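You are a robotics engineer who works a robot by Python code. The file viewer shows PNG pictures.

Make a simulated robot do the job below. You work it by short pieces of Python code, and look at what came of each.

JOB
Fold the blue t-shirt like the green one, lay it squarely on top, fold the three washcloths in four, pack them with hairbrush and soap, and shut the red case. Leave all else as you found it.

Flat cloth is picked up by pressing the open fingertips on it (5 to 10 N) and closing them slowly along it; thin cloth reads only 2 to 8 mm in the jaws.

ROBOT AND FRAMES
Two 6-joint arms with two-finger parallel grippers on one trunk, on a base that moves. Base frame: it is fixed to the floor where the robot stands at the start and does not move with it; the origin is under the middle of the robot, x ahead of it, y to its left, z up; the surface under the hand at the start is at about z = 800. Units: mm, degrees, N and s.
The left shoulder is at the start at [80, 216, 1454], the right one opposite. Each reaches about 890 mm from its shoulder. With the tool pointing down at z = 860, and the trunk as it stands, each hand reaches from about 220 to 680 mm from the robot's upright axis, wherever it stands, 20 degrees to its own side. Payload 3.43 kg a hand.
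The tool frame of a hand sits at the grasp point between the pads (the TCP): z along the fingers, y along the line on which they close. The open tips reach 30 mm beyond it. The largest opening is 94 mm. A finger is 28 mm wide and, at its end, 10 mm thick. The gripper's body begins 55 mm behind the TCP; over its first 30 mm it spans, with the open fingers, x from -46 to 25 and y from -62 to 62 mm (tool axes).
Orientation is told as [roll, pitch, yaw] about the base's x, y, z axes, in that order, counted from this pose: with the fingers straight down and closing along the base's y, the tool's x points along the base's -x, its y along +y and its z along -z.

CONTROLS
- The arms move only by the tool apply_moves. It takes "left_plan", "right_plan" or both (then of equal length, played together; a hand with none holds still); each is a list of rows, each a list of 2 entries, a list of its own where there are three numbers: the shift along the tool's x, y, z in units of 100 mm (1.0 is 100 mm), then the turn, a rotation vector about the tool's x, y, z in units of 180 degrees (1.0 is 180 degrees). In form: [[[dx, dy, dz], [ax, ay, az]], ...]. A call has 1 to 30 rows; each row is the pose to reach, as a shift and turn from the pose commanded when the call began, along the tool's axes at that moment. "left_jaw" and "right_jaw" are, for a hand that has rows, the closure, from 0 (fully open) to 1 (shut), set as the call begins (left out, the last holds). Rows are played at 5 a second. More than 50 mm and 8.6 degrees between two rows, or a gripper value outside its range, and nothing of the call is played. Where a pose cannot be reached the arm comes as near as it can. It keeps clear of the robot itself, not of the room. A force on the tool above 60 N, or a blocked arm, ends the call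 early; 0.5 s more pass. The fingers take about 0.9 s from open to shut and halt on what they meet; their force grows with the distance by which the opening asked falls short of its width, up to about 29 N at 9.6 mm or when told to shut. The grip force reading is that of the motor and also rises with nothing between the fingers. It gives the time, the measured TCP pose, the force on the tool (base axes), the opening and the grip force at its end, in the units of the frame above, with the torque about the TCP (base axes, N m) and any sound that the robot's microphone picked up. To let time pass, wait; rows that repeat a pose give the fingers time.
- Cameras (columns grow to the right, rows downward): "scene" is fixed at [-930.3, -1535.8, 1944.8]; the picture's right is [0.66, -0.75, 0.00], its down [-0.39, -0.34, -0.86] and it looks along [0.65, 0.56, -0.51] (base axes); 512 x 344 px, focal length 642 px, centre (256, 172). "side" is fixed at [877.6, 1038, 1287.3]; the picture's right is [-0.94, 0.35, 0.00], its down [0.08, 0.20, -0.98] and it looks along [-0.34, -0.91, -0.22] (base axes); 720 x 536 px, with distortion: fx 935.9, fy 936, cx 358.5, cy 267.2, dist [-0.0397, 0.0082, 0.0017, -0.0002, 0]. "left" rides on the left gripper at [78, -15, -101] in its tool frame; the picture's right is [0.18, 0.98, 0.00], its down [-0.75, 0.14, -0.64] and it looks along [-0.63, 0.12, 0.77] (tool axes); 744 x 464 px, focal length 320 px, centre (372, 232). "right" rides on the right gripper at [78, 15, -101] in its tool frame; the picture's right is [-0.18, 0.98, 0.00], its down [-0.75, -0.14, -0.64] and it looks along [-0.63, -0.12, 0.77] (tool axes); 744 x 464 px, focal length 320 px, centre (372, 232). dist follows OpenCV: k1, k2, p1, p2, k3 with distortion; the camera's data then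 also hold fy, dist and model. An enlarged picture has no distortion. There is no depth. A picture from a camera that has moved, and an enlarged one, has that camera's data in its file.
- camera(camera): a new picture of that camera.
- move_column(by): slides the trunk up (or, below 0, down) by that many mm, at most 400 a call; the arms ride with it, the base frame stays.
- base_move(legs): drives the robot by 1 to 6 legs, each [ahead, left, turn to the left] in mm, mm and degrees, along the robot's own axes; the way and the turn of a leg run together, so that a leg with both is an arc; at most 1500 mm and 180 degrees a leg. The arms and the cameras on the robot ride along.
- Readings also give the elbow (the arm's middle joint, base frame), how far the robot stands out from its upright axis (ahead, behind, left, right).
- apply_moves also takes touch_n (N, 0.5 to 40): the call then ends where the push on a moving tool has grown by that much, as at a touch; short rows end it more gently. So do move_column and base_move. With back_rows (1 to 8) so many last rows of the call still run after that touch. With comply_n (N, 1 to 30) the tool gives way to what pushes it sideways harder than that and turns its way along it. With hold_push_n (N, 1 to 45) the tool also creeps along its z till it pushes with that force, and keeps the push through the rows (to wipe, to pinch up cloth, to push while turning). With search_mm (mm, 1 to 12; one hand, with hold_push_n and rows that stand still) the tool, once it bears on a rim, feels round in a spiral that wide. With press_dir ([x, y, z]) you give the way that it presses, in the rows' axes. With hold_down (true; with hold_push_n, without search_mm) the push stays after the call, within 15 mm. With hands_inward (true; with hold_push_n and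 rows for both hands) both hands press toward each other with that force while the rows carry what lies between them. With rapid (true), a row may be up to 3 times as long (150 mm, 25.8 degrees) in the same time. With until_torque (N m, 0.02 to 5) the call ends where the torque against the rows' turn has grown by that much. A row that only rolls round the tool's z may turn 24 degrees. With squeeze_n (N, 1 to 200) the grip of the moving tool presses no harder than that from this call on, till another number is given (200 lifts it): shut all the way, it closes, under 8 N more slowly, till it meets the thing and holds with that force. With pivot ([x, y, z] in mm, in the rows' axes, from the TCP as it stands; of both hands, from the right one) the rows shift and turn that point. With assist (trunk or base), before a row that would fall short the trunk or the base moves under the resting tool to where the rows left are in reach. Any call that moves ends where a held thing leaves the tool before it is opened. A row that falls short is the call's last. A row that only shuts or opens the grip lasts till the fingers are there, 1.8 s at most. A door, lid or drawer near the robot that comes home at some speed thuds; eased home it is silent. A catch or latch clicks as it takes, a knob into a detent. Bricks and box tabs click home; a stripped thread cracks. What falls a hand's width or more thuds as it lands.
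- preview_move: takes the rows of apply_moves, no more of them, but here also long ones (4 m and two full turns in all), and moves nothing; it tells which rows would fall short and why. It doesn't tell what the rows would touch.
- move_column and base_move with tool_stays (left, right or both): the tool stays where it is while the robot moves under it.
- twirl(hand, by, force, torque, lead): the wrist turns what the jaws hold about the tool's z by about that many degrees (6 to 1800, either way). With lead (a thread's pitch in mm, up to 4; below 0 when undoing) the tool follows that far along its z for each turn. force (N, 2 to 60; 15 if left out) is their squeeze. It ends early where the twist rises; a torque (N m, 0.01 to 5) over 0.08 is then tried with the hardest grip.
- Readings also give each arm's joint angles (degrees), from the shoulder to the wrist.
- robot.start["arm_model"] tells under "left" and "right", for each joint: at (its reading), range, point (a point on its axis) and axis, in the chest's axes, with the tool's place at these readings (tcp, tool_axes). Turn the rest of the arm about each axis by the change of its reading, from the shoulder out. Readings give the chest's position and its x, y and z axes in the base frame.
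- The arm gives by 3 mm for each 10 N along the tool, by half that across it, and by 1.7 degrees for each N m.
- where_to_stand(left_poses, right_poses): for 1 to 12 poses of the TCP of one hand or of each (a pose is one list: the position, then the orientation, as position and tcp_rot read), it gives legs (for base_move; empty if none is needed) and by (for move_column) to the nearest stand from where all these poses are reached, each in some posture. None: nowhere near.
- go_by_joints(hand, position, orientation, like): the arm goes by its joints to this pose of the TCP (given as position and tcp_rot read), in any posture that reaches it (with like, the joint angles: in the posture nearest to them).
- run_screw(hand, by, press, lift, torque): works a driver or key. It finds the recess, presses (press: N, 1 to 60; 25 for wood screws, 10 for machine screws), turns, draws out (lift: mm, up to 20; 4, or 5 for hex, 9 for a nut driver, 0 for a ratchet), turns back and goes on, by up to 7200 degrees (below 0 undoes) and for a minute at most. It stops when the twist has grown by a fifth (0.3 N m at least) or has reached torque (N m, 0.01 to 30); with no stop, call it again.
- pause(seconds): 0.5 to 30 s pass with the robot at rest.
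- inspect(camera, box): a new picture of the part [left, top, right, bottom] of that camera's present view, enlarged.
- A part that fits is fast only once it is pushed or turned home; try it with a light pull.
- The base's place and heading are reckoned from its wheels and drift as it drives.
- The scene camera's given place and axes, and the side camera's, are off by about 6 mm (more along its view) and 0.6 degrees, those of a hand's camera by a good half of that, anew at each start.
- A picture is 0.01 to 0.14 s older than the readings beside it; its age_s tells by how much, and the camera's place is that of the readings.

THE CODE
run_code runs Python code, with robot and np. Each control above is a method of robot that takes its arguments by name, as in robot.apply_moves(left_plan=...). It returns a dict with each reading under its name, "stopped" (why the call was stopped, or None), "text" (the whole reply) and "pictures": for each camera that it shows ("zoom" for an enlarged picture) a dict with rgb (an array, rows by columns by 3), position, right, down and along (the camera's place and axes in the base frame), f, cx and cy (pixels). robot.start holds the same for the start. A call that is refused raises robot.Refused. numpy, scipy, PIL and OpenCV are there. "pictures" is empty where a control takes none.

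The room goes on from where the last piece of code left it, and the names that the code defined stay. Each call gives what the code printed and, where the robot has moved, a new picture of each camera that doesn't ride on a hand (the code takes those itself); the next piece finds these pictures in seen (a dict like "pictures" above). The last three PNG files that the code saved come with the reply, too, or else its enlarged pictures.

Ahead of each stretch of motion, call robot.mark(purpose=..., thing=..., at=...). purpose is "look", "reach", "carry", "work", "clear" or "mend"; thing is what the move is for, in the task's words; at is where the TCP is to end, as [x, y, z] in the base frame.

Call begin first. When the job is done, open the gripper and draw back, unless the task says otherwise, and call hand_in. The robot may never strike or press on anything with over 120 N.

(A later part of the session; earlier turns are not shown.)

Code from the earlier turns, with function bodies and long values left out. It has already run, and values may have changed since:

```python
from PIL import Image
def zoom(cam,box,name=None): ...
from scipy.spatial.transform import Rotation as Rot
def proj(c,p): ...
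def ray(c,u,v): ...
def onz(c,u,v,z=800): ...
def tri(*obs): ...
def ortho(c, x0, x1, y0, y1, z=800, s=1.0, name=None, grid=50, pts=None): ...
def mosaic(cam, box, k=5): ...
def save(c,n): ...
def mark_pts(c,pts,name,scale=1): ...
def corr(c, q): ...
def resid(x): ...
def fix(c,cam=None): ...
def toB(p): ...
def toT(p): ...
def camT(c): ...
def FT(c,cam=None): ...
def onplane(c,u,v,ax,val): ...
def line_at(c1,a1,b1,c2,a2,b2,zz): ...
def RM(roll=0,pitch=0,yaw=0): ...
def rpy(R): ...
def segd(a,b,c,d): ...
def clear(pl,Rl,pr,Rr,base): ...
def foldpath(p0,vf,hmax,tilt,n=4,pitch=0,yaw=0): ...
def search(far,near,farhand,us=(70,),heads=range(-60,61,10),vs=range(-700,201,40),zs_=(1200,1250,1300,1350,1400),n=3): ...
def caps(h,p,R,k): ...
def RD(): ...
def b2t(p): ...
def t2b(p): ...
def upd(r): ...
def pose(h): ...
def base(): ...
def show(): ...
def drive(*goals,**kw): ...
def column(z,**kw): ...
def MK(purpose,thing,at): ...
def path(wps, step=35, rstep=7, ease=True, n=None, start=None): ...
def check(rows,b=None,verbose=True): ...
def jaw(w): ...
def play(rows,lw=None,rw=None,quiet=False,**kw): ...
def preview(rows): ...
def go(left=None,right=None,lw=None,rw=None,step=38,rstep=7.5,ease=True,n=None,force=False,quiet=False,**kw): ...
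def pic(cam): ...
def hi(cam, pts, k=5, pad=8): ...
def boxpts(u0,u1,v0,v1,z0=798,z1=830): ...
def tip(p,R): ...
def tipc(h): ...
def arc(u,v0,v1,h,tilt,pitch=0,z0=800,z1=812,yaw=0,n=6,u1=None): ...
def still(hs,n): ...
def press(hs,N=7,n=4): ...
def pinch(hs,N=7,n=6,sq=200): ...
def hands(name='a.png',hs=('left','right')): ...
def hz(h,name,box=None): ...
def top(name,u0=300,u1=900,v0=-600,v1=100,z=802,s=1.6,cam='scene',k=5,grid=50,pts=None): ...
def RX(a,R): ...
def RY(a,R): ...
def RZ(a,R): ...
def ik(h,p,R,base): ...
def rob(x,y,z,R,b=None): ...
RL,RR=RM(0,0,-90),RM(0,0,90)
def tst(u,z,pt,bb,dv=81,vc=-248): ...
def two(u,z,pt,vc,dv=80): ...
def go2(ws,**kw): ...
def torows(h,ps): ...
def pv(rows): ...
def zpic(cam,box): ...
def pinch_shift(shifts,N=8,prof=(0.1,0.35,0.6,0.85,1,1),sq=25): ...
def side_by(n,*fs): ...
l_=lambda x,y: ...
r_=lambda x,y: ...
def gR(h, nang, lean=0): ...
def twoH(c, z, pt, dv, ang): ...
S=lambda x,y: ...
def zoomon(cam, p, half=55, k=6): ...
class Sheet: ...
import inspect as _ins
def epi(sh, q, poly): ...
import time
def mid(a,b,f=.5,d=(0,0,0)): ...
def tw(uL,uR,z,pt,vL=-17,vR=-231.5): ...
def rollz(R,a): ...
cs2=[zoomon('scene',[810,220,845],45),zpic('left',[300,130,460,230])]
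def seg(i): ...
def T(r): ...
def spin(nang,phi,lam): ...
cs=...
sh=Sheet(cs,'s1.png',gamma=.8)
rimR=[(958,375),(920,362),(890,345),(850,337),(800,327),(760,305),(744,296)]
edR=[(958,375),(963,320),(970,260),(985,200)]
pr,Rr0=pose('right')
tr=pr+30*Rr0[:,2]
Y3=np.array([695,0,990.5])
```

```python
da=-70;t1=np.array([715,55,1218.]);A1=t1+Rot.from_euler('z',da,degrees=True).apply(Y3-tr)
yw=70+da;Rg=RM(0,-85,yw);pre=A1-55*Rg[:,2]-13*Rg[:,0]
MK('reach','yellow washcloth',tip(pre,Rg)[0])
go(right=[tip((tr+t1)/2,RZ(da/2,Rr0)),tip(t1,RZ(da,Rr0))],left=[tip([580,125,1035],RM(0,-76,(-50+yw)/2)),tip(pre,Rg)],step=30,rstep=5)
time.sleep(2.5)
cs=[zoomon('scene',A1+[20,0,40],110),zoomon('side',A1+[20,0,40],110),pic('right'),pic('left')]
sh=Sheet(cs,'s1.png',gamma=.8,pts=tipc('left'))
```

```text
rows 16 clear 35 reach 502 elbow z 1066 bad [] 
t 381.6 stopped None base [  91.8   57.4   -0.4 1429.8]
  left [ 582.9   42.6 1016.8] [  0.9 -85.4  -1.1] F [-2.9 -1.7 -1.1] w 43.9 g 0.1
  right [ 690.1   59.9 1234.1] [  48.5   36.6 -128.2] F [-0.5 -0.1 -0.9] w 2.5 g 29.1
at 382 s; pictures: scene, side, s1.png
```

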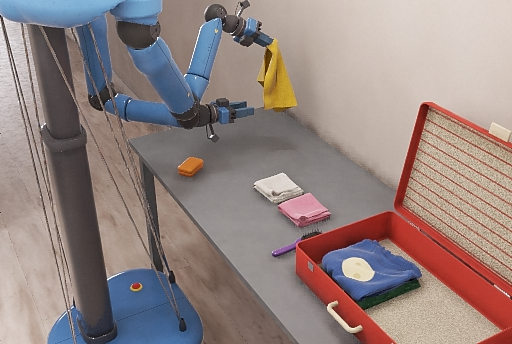

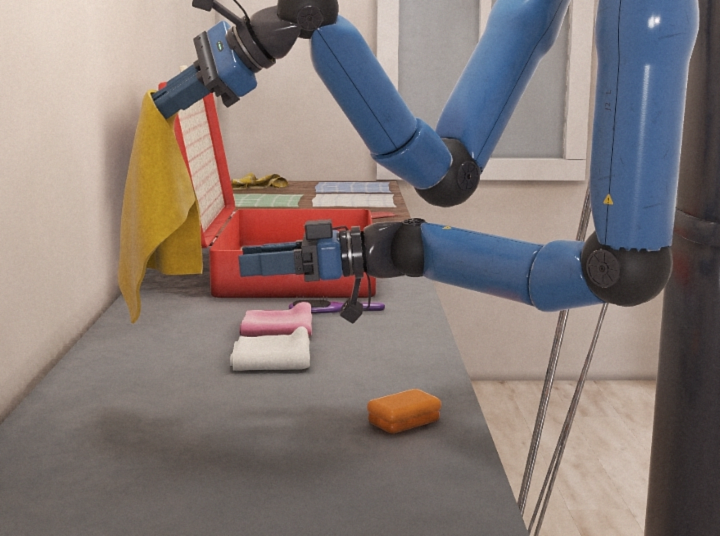

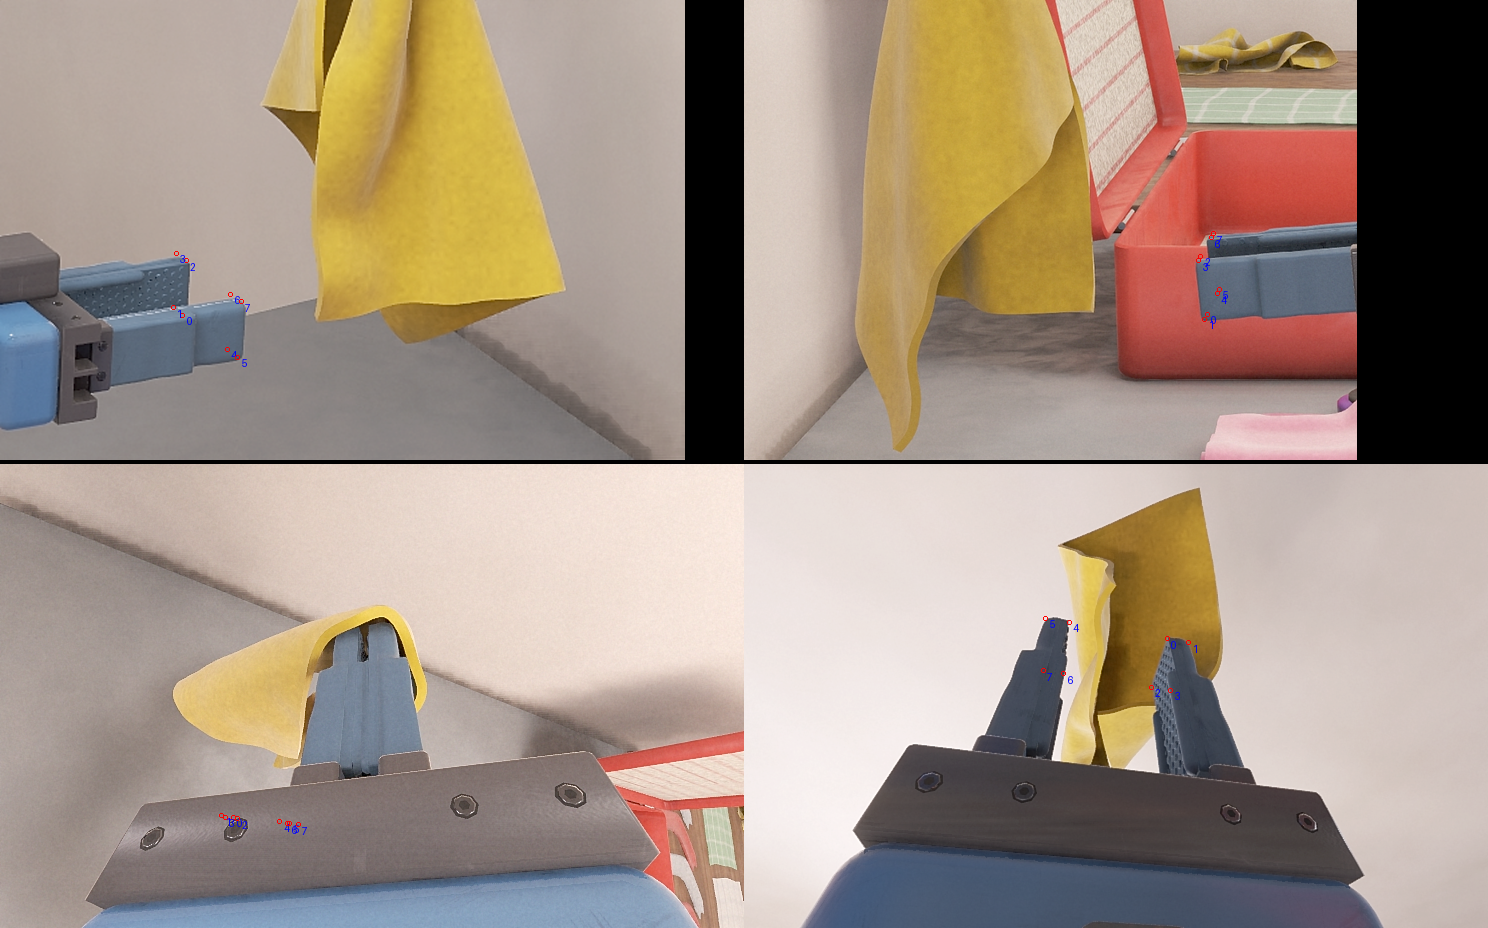

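```python
p,R=pose('left')
print('Y3',T(sh.tri((317,321),(1094,312),(1113,587))),T(sh.tri((317,321),(1094,312))))
lowS=[(317,321),(350,318),(385,305),(420,304),(480,300),(564,291)]
for q in [(1060,311),(1020,312),(985,314),(950,305)]: print('low',q,T(sh.curve(q,lowS)))
upS=[(317,321),(319,280),(316,230),(316,170),(320,100)]
for q in [(1093,270),(1091,220),(1088,160)]: print('up',q,T(sh.curve(q,upS)))
```

```text
Y3 (array([669. ,  38.4, 996.4]), [2.0, 1.0, 2.7], array([13.4, -4. , 87.4])) (array([669.4,  36.9, 995.1]), [0.1, 0.1], array([14.7, -5.5, 88. ]))
low (1060, 311) (array([686.3,  33.1, 994.6]), [0.0, 0.0], array([ 13.8,  -9.2, 104.9]))
low (1020, 312) (array([705.1,  36.3, 994.9]), [0.1, 0.1], array([ 12. ,  -5.9, 123.6]))
low (985, 314) (array([722.4,  33.6, 993.2]), [0.1, 0.1], array([ 12.3,  -8.6, 140.9]))
low (950, 305) (array([741.5,  21.9, 994.9]), [0.1, 0.1], array([  9.1, -20.2, 159.9]))
up (1093, 270) (array([ 669.4,   35.1, 1015.4]), [0.0, 0.0], array([-5.5, -7.2, 86.3]))
up (1091, 220) (array([ 669.2,   36.9, 1040.2]), [0.1, 0.1], array([-30.3,  -5.4,  84.1]))
up (1088, 160) (array([ 669.7,   38. , 1069.6]), [0.1, 0.1], array([-59.6,  -4.3,  82.3]))
at 382 s; pictures: none, as the robot has not moved
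```

```python
pg=p+R@[0,-6,84.5]
MK('reach','yellow washcloth',pg)
rows=path({'left':[(p+R@[0,-5,40],R),(pg,R)]},24,6);check(rows);play(rows,quiet=True)
play(still(['left'],5),lw=0,squeeze_n=200)
cs=[zoomon('scene',A1+[20,0,60],130),zoomon('side',A1+[20,0,60],130),zpic('right',[250,110,490,330]),zpic('left',[270,90,490,227])]
sh=Sheet(cs,'s1.png',gamma=.8)
```

```text
rows 5 clear 39 reach 550 elbow z 1066 bad [] 
t 385.6 stopped None base [  91.7   57.5   -0.4 1429.8]
  left [ 667.1   37.1 1009.6] [  1.2 -85.3  -1.5] F [-1.9 -2.5 -0.3] w 7.0 g 29.0
  right [ 690.    59.9 1234. ] [  48.5   36.6 -128.1] F [-0.3 -0.2 -1. ] w 2.5 g 28.6
at 386 s; pictures: scene, side, s1.png
```

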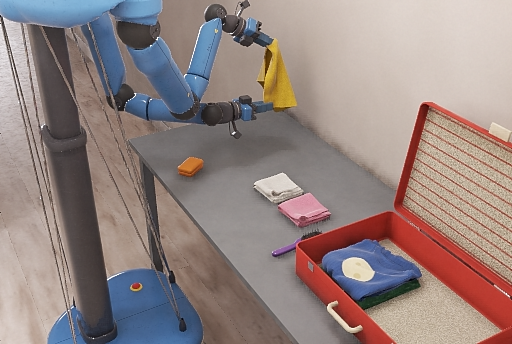

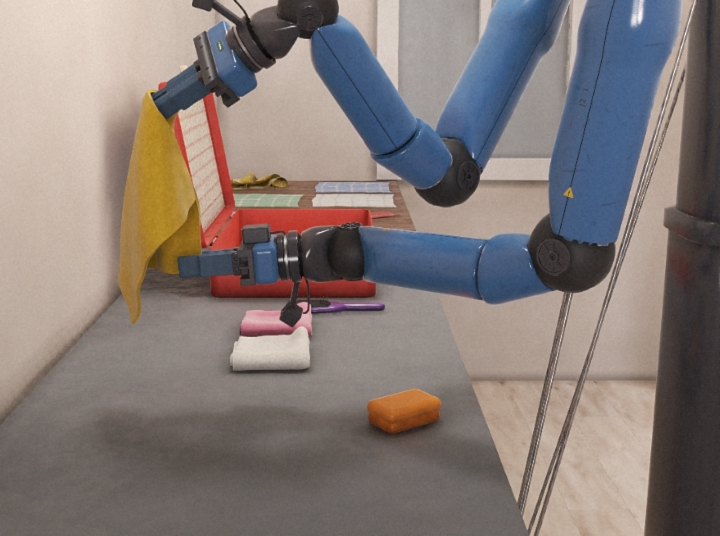

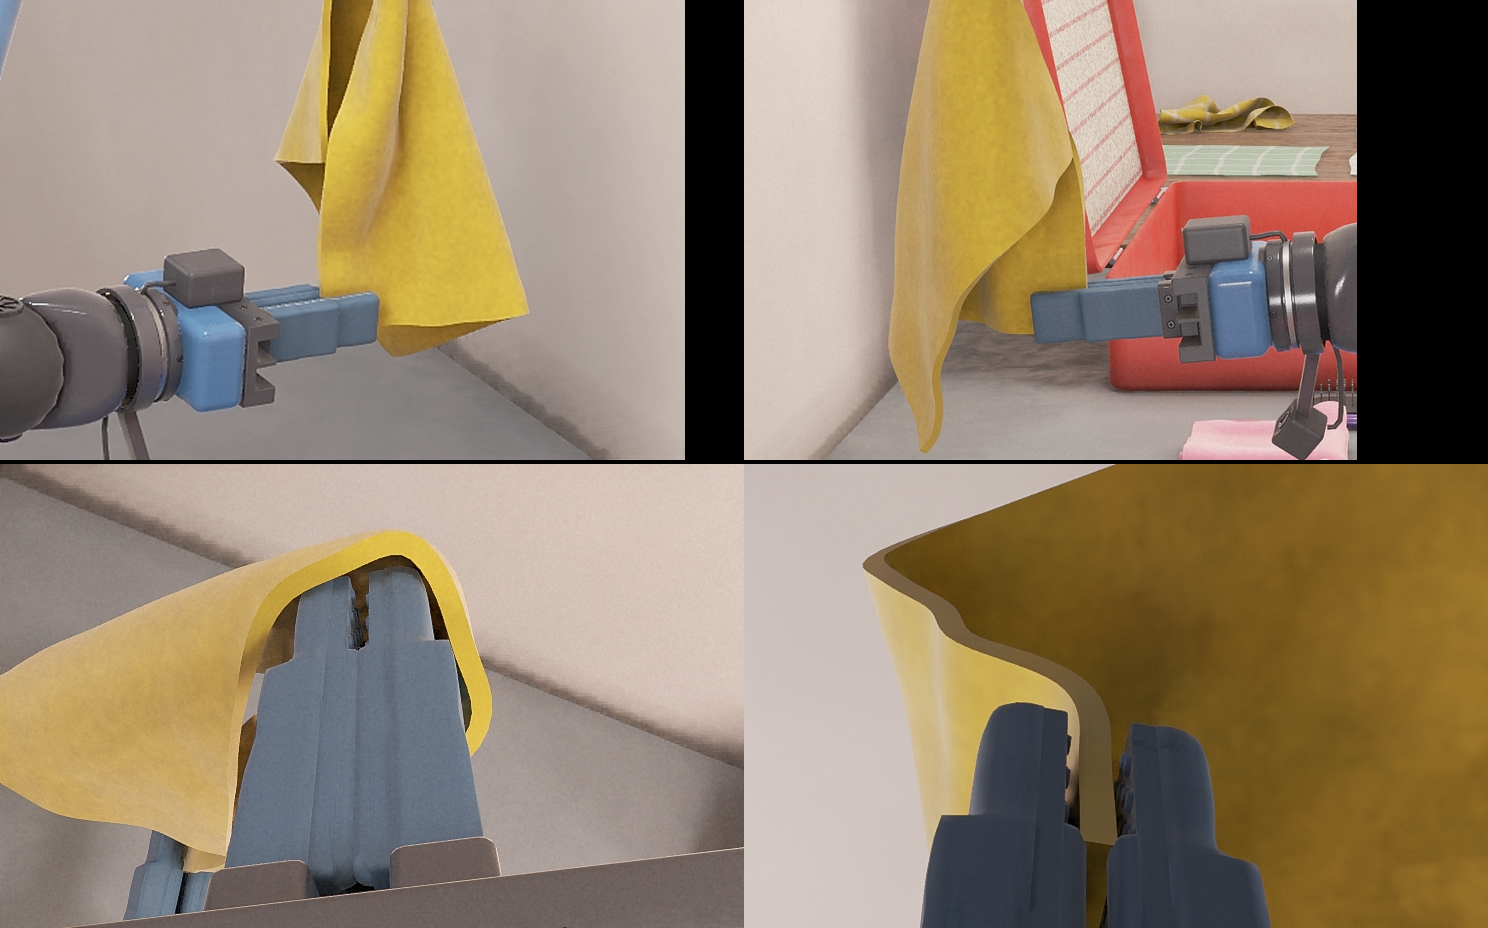

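```python
cs=[zoomon('scene',[700,55,1195],55),zoomon('side',[700,55,1195],55),zoomon('scene',[700,55,1110],130),pic('left')]
sh=Sheet(cs,'s1.png',gamma=.8)
```

```text
at 386 s; pictures: s1.png
```

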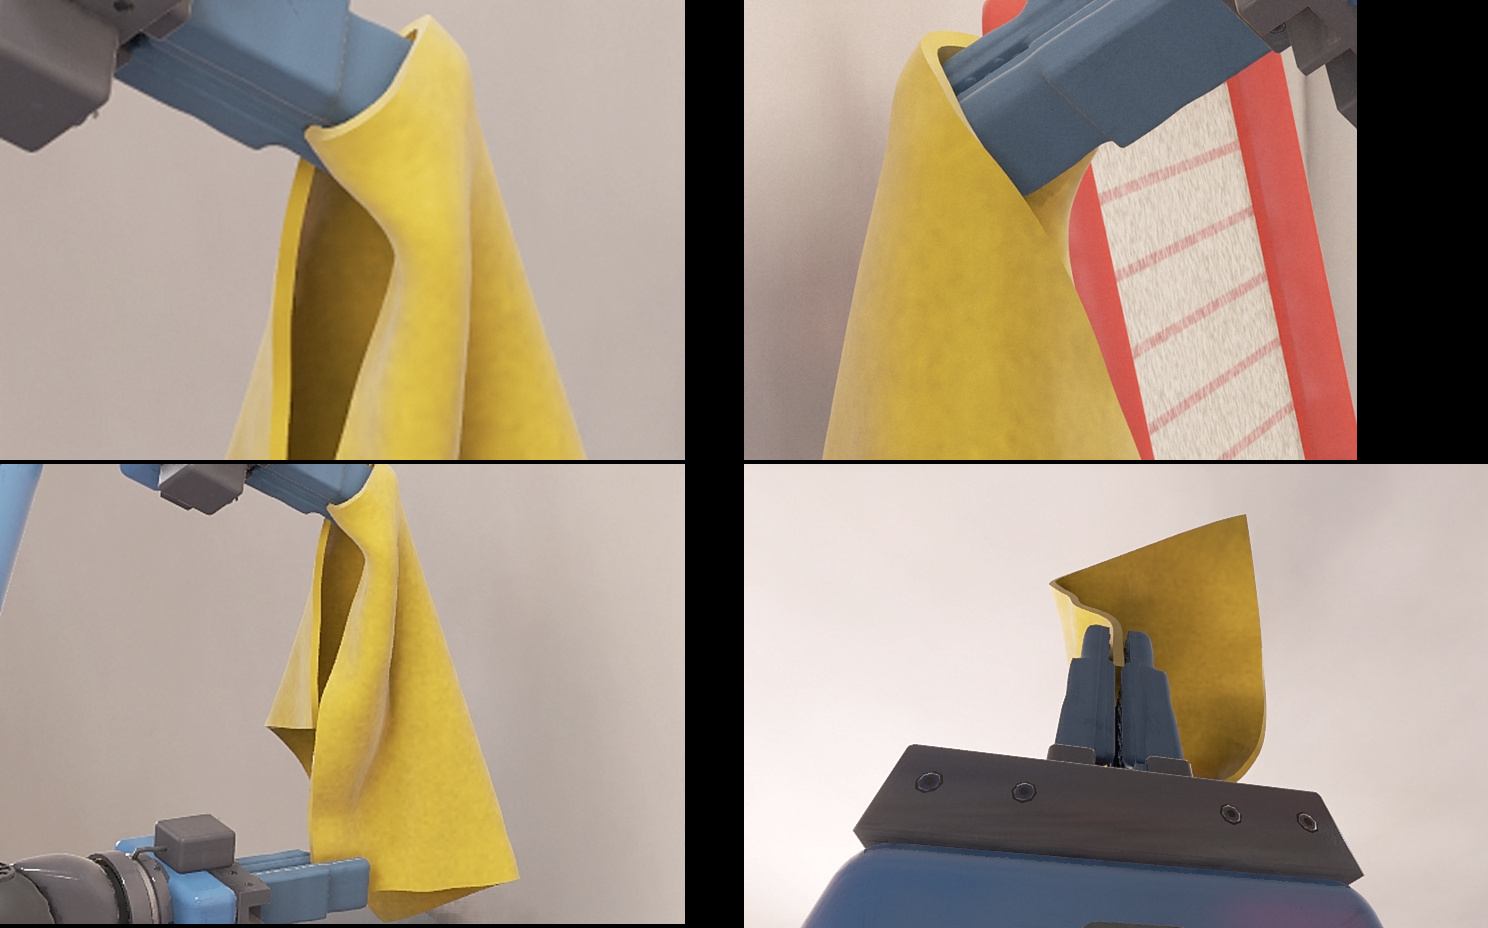

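```python
pl,Rl=pose('left');pr,Rr0=pose('right');vc=90
Lf=tip([690,vc+100,1085],RY(-30,RL));Rfin=spin(-180,72,50);Rf=tip([695,vc-92,1103],Rfin)
Lm=tip([690,120,1020],mid((pl,Rl),Lf)[1]);Rm=tip([715,10,1185],mid((pr,Rr0),Rf)[1])
rows=path({'left':[Lm,Lf],'right':[Rm,Rf]},28,6)
print(check(rows),[round(np.linalg.norm(a[0]-b[0]-b[1]@[-14,0,12])) for a,b in zip(rows['left'],rows['right'])],pv(rows))
for h in rows: print(h,[ik(h,*r,base())['q'].round().tolist() for r in rows[h][::4]])
```

```text
rows 19 clear 80 reach 542 elbow z 1066 bad [] 
every row is in reach
(np.float64(80.18872858782458), []) [211, 209, 208, 207, 206, 205, 205, 205, 205, 205, 205, 204, 203, 203, 204, 205, 208, 213, 215] True
left [[-37.0, 2.0, 88.0, 80.0, -37.0, 80.0], [-27.0, -3.0, 102.0, 35.0, -32.0, 17.0], [-18.0, -2.0, 111.0, 6.0, -49.0, -29.0], [-13.0, 5.0, 115.0, -0.0, -73.0, -54.0], [-11.0, 15.0, 116.0, 3.0, -96.0, -74.0]]
right [[35.0, 26.0, 114.0, -35.0, -92.0, -161.0], [24.0, 23.0, 121.0, -12.0, -92.0, -148.0], [13.0, 22.0, 120.0, 11.0, -93.0, -137.0], [5.0, 23.0, 114.0, 30.0, -95.0, -125.0], [-0.0, 23.0, 104.0, 44.0, -98.0, -112.0]]
at 386 s; pictures: scene, side
```

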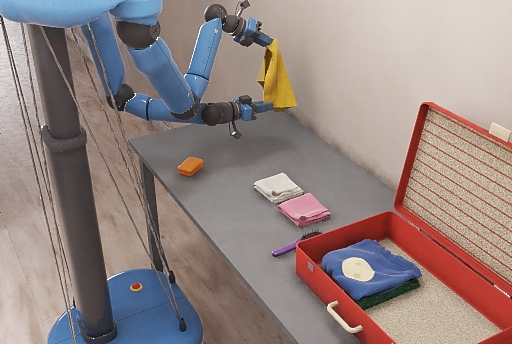

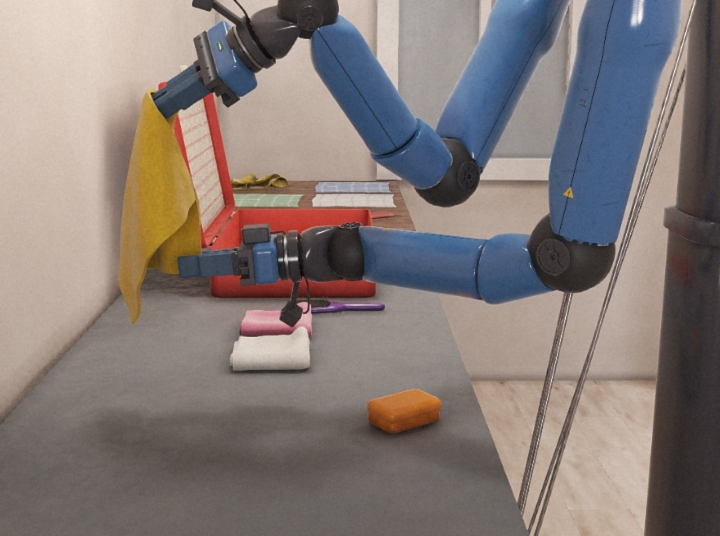

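```python
Rf=tip([695,vc-86,1103],Rfin)
Lm=tip([690,122,1045],mid((pl,Rl),Lf)[1]);Rm=tip([712,14,1190],mid((pr,Rr0),Rf)[1])
MK('work','yellow washcloth',Lf[0])
go(left=[Lm,Lf],right=[Rm,Rf],step=28,rstep=6);time.sleep(1.5)
cs=[zoomon('scene',[690,vc,980],170),zoomon('side',[690,vc,980],170),pic('right'),pic('left')]
sh=Sheet(cs,'s1.png',gamma=.8)
```

```text
rows 19 clear 79 reach 540 elbow z 1066 bad [] 
t 389.8 stopped None base [  91.7   57.5   -0.4 1429.8]
  left [ 675.3  189.4 1110.5] [ 29.6  -0.3 -89.6] F [-0.8  0.4 -1.4] w 6.6 g 29.4
  right [ 688.6  -18.3 1122.1] [ 20.4  46.8 -81.1] F [1.  0.5 1.5] w 2.5 g 29.0
at 392 s; pictures: scene, side, s1.png
```

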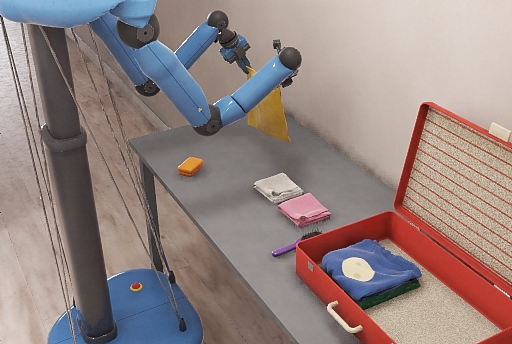

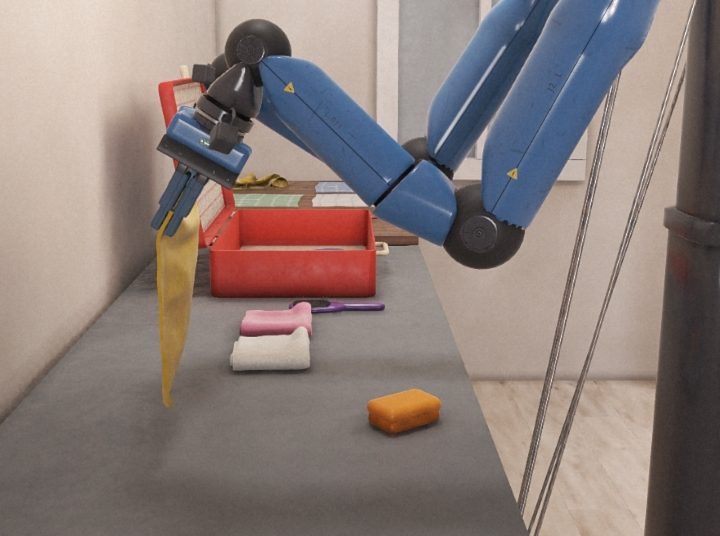

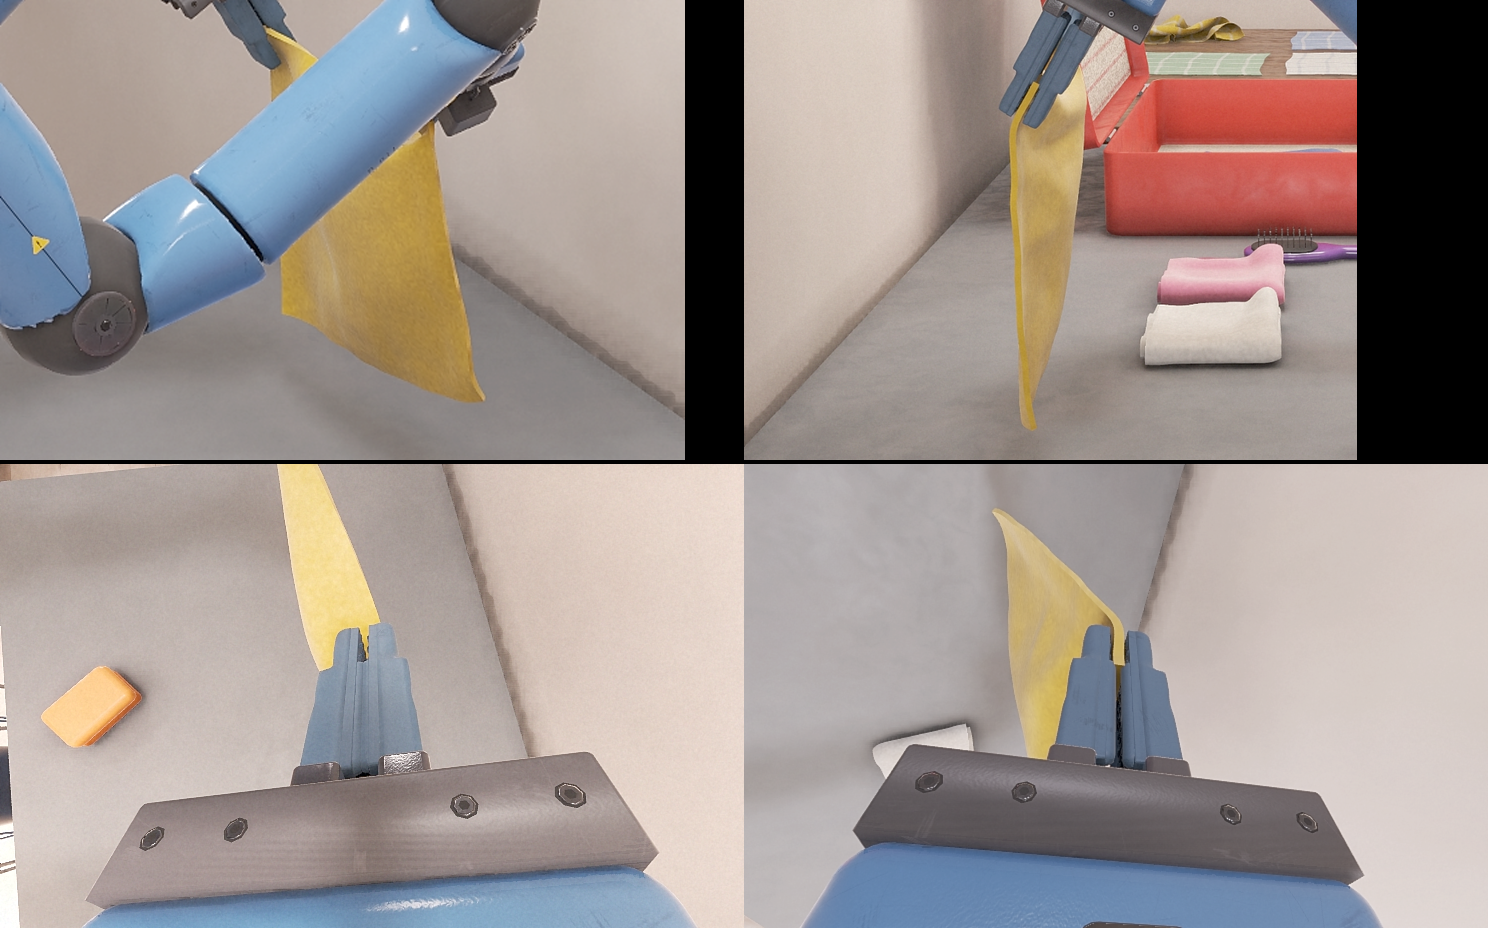

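```python
print('BL',sh.tri((282,315),(1033,428),(997,512)))
print('BR',[ (v,onplane(cs[0],482,402,np.array([v,0,0.]),np.array([1,0,0.])).round(1)) for v in(680,690,700)] if 'onplane' in globals() else '')
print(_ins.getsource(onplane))
pr,Rr0=pose('right');print([(pr+Rr0@[-14,0,z]).round(1) for z in(5,12,20,30)])
cs2=[zoomon('scene',[685,-15,1090],45),zoomon('side',[685,-15,1090],60),zpic('right',[270,110,490,247]),zoomon('side',[690,50,880],60)]
sh2=Sheet(cs2,'s2.png',gamma=.8,pts=[pr+Rr0@[-14,0,z] for z in(5,12,20,30)])
```

```text
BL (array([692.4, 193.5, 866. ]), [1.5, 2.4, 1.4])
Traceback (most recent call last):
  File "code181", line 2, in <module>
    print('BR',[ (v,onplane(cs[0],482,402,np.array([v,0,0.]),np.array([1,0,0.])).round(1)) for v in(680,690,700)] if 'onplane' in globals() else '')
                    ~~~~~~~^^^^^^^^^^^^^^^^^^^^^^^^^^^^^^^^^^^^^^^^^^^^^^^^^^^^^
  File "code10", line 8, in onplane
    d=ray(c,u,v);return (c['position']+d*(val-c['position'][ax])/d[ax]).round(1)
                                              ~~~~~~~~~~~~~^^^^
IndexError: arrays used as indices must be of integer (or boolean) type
at 392 s; pictures: none, as the robot has not moved
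```

```python
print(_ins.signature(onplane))
print('BR',[onplane(cs[0],482,402,0,v) for v in(680,690,700)])
pr,Rr0=pose('right');print([(pr+Rr0@[-14,0,z]).round(1) for z in(5,12,20,30)])
cs2=[zoomon('scene',[685,-15,1090],45),zoomon('side',[685,-15,1090],60),zpic('right',[270,110,490,247]),zoomon('side',[690,50,880],60)]
sh2=Sheet(cs2,'s2.png',gamma=.8,pts=[pr+Rr0@[-14,0,z] for z in(5,12,20,30)])
```

```text
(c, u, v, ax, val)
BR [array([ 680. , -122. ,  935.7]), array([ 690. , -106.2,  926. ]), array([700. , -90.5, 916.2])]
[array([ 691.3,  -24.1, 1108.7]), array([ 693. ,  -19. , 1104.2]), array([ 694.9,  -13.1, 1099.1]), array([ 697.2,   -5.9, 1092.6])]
at 392 s; pictures: s2.png
```

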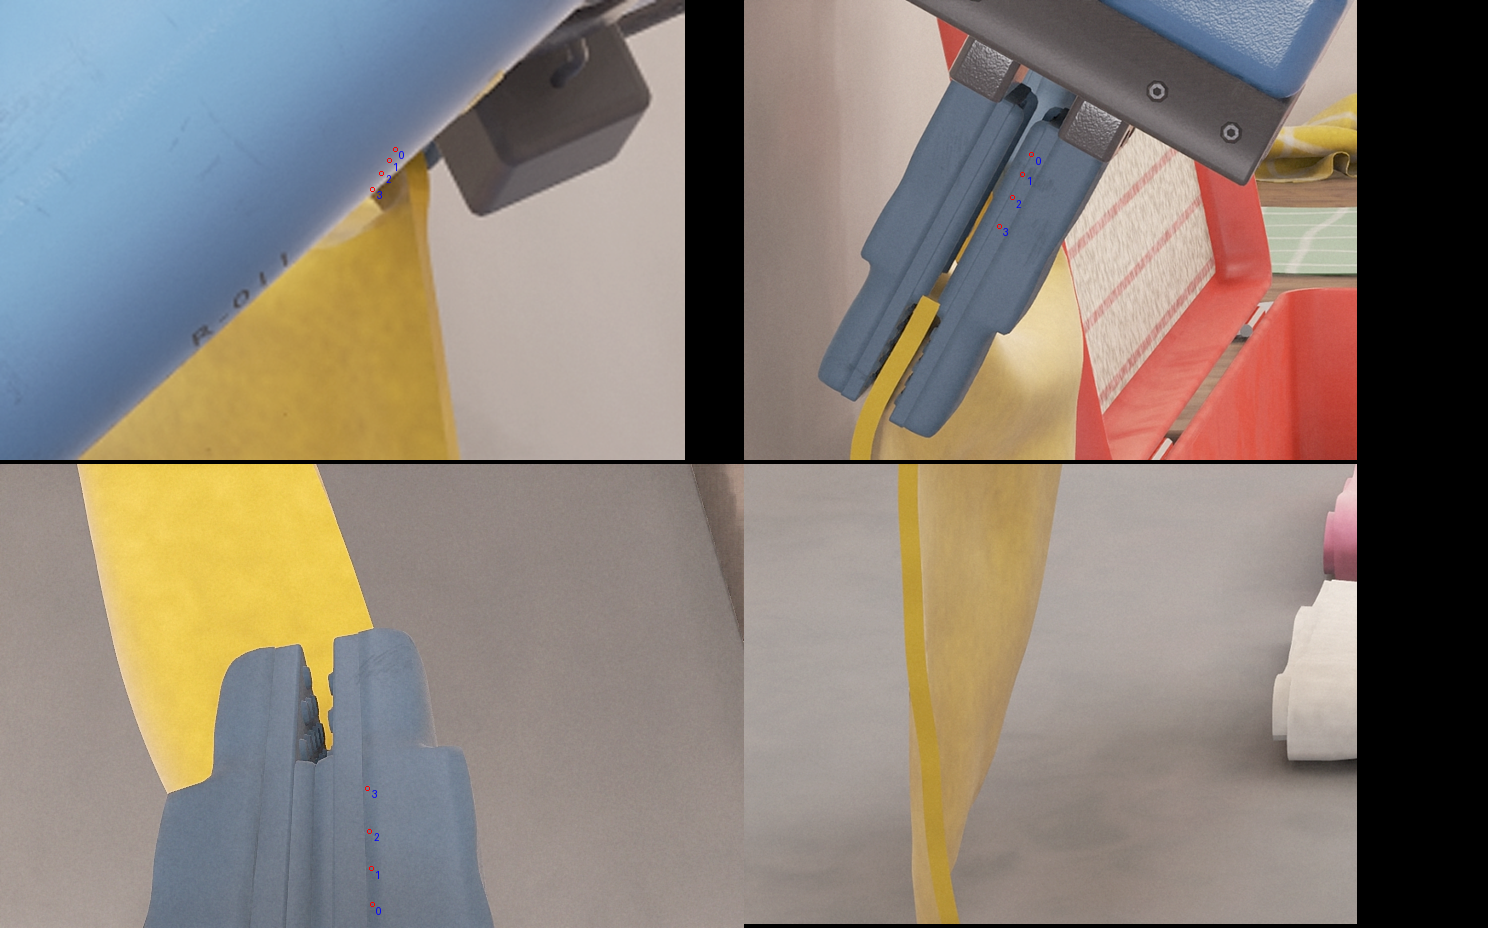

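```python
PO=np.array([-14,0,8.])
def twY(u,z,pt,vR,Rr_=None,du=0,dz=0,vL=190):
    L=tip([u,vL,z],RY(pt,RL));Rr_=Rfin if Rr_ is None else Rr_
    return L,(np.array([L[0][0]+du,vR,L[0][2]+dz])-Rr_@PO,Rr_)
Ra=spin(-180,76,48);Rb=RY(-10,spin(-180,84,46));Rc=RY(-22,spin(-180,88,44))
W=[twY(708,1052,-28,-30,Ra,4,-2),twY(703,1005,-28,-36,Ra,0,-2),twY(632,915,-32,-39,Rb),twY(545,860,-35,-40,Rc),twY(477,835,-35,-40,Rc)]
MK('work','yellow washcloth',W[-1][0][0])
go2(W,step=26)
c=top('t1.png',420,780,-130,250,z=802,s=2.2)
cs=hands('h.png')
```

```text
rows 16 clear 151 reach 541 elbow z 1066 bad [] 
t 395.9 stopped None base [  91.7   57.5   -0.4 1429.9]
  left [459.1 191.2 859. ] [ 35.3   0.3 -90.2] F [ 0.2 -3.  -2. ] w 6.6 g 28.6
  right [452.6 -34.4 873.6] [ 30.8  40.1 -69.7] F [1.3 2.6 1.3] w 2.5 g 29.0
at 396 s; pictures: scene, side, t1.png, h.png
```

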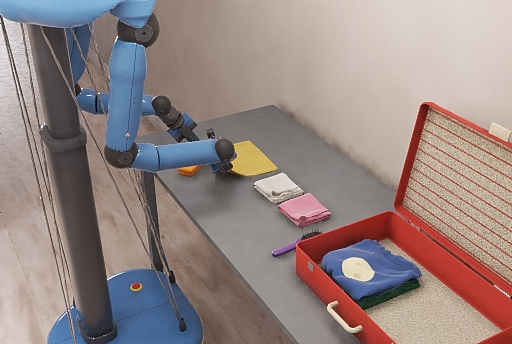

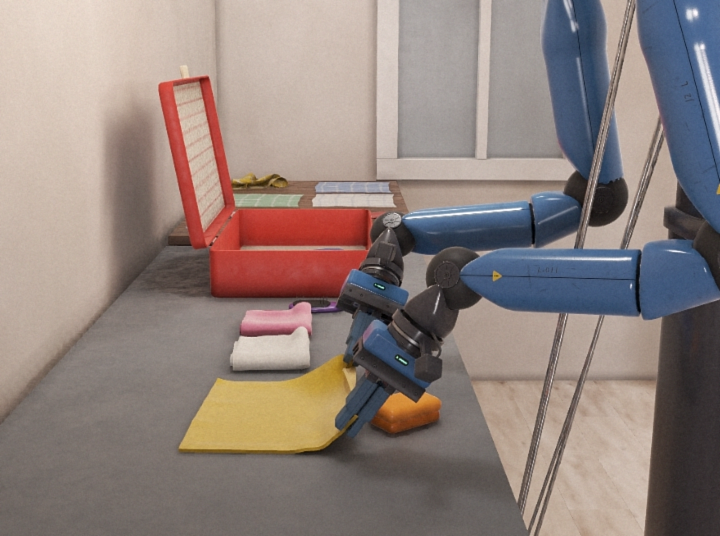

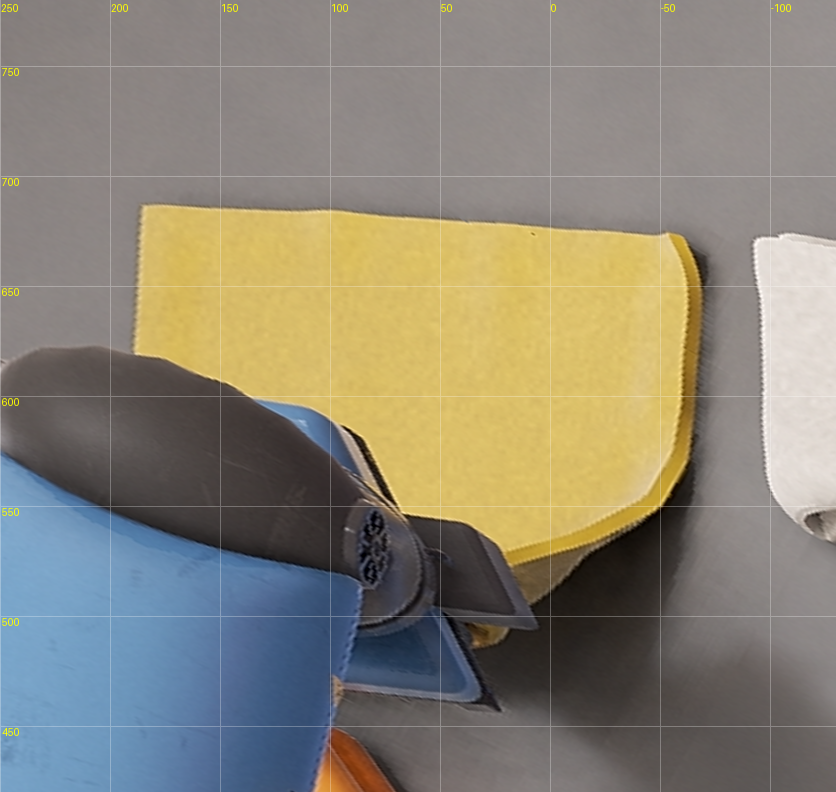

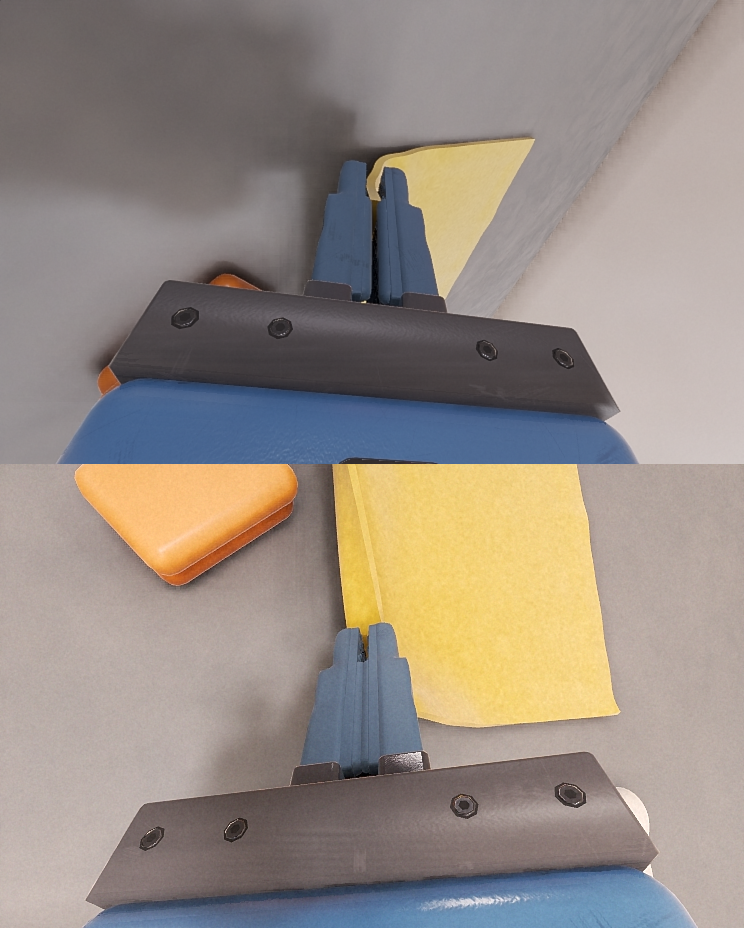

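```python
print(onz(cs[0],533,139,803).round(1),onz(cs[1],620,713-464,803).round(1))
def Rp_(p,R): return (np.array(p,float)-R@PO,R)
Ls=[tip([497,188,876],RY(-25,RL)),tip([553,183,898],RY(-14,RL)),tip([616,177,870],RY(-4,RL)),tip([646,172,822],RY(3,RL))]
Rs=[Rp_([484,-39,901],RY(-17,spin(-180,87,45))),Rp_([545,-44,925],RY(-11,spin(-180,85,47))),Rp_([614,-50,893],RY(-4,spin(-180,83,49))),Rp_([660,-53,832],spin(-180,82,50))]
rows=path({'left':Ls,'right':Rs},26,7.5);check(rows)
print([round(np.linalg.norm(a[0]+a[1]@[14,0,3]-b[0]-b[1]@PO)) for a,b in zip([pose('left')]+rows['left'],[pose('right')]+rows['right'])])
p,R=Rs[-1];print('right body low',min((p+R@[x,y,z])[2] for x in(-46,25) for y in(-62,62) for z in(-55,-85)),(p+R@[-46,0,-55]).round())
```

```text
[683.5 180.5 803. ] [668.4 -69.7 803. ]
rows 12 clear 160 reach 650 elbow z 1066 bad [] 
[244, 243, 242, 241, 241, 241, 241, 241, 241, 241, 240, 240, 240]
right body low 841.6107677714375 [ 655. -122.  848.]
at 396 s; pictures: none, as the robot has not moved
```

```python
Ls=[tip([497,187,876],RY(-25,RL)),tip([552,181,898],RY(-14,RL)),tip([614,173,870],RY(-4,RL)),tip([644,167,822],RY(3,RL))]
Rs=[Rp_([484,-40,901],RY(-17,spin(-180,87,44))),Rp_([543,-47,925],RY(-11,spin(-180,85,45))),Rp_([611,-55,893],RY(-4,spin(-180,83,46))),Rp_([656,-60,833],spin(-180,82,46))]
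MK('work','yellow washcloth',Ls[-1][0])
go(left=Ls,right=Rs,step=26)
cs=[zoomon('scene',[630,50,820],140),zoomon('side',[630,170,820],80),pic('right'),pic('left')]
sh=Sheet(cs,'s1.png',gamma=.9)
```

```text
rows 12 clear 160 reach 640 elbow z 1066 bad [] 
t 398.8 stopped None base [  91.8   57.6   -0.4 1429.9]
  left [647.4 166.8 851.4] [ -3.1  -0.3 -90. ] F [ 1.7 -2.4 -0.5] w 6.5 g 29.4
  right [655.1 -56.8 850. ] [  8.6  45.5 -86.3] F [1.6 2.8 0.7] w 2.5 g 28.8
at 399 s; pictures: scene, side, s1.png
```

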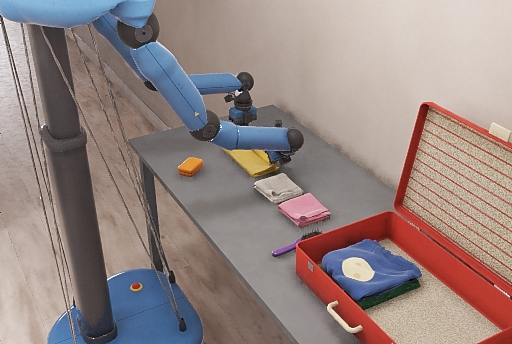

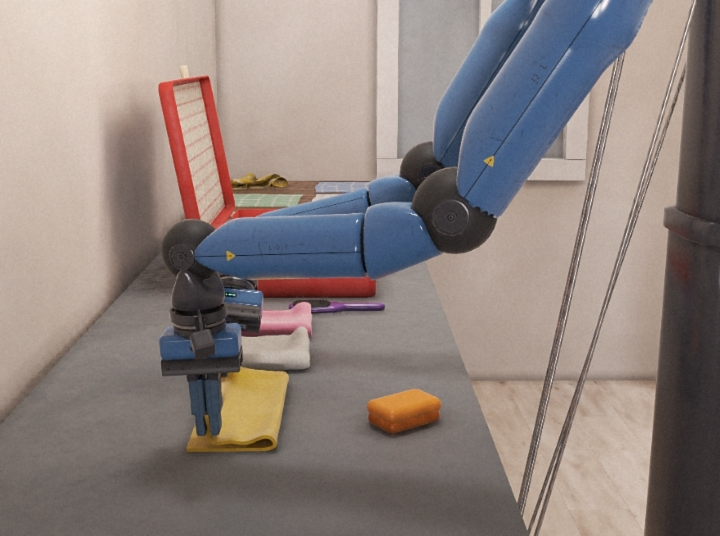

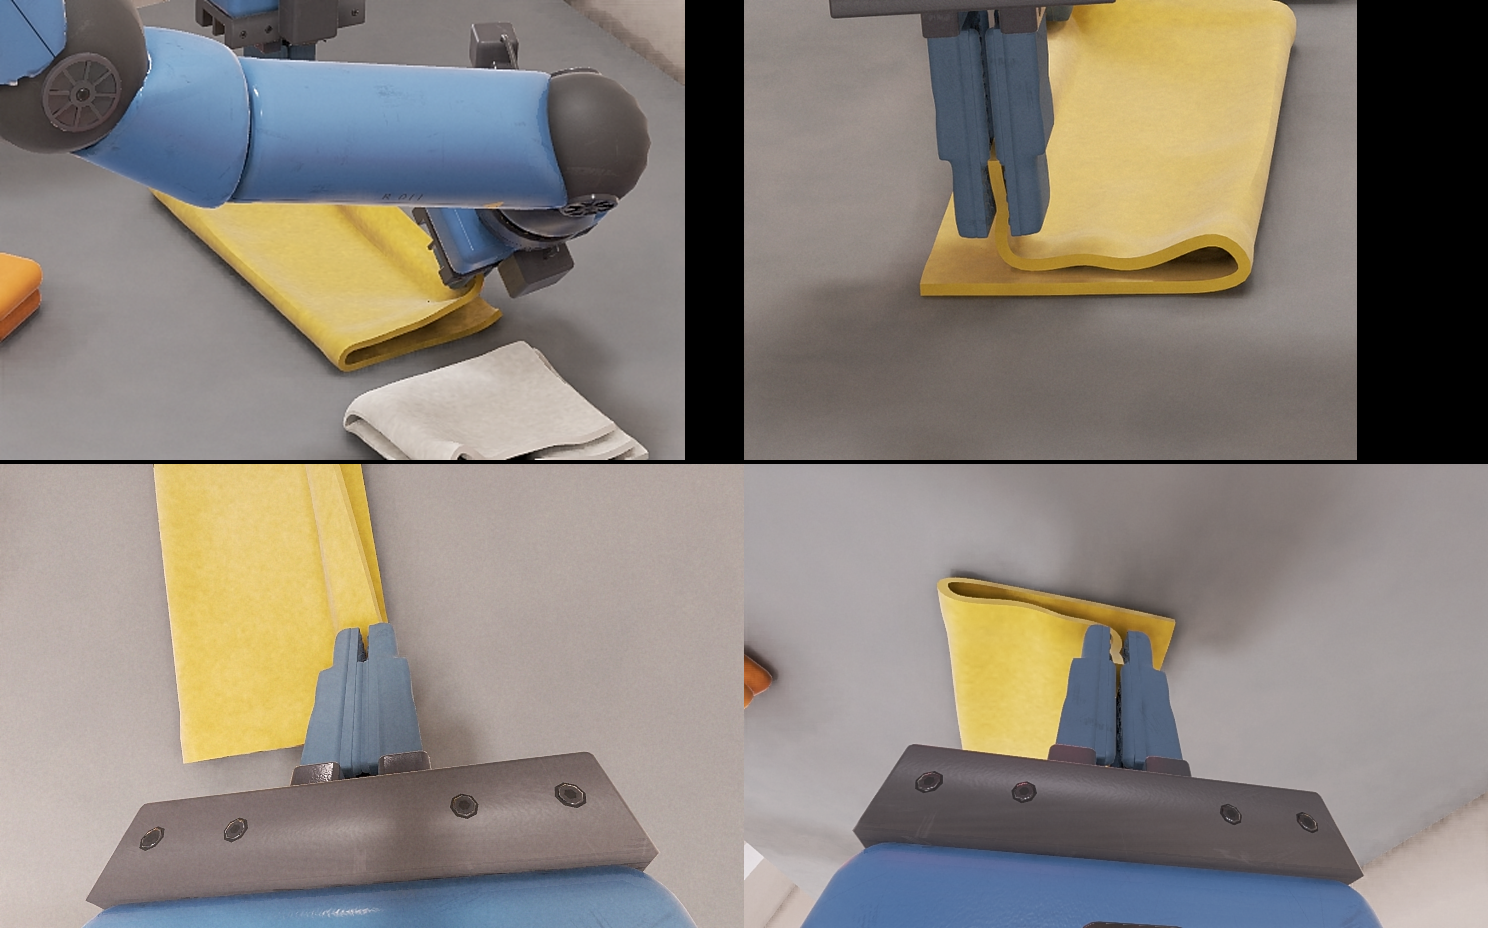

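```python
Rq_=spin(-180,82,46)
MK('clear','yellow washcloth',[650,167,915])
go(left=[tip([644,167,819],RY(3,RL)),tip([657,167,821],RY(2,RL)),tip([663,167,840],RL),tip([650,167,885],RY(-4,RL))],
   right=[Rp_([662,-61,830],Rq_),Rp_([676,-62,831],Rq_),Rp_([682,-66,850],Rq_),Rp_([668,-80,897],Rq_)],step=12,lw=36,rw=34)
cs=[zoomon('scene',[630,50,810],140),zoomon('side',[630,170,810],80),pic('right'),pic('left')]
sh=Sheet(cs,'s1.png',gamma=.9)
ortho(cs[3],520,720,60,220,805,3,'o1.png',25);ortho(cs[2],520,720,-110,110,805,3,'o2.png',25)
Image.fromarray(np.hstack([np.array(Image.open(n)) for n in('o1.png','o2.png')])).save('o.png');Sheet(cs,'s1.png',gamma=.9)
```

```text
rows 9 clear 167 reach 656 elbow z 1100 bad [] 
t 401.2 stopped None base [  91.7   57.5   -0.4 1429.8]
  left [648.  167.2 915.5] [  3.9   0.2 -89.9] F [ 0.7 -0.9 -0.5] w 36.4 g 0.1
  right [666.8 -75.6 912.1] [  8.3  45.1 -86.5] F [ 1.4  0.7 -0.2] w 33.6 g 0.2
at 401 s; pictures: scene, side, o2.png, o.png, s1.png
```

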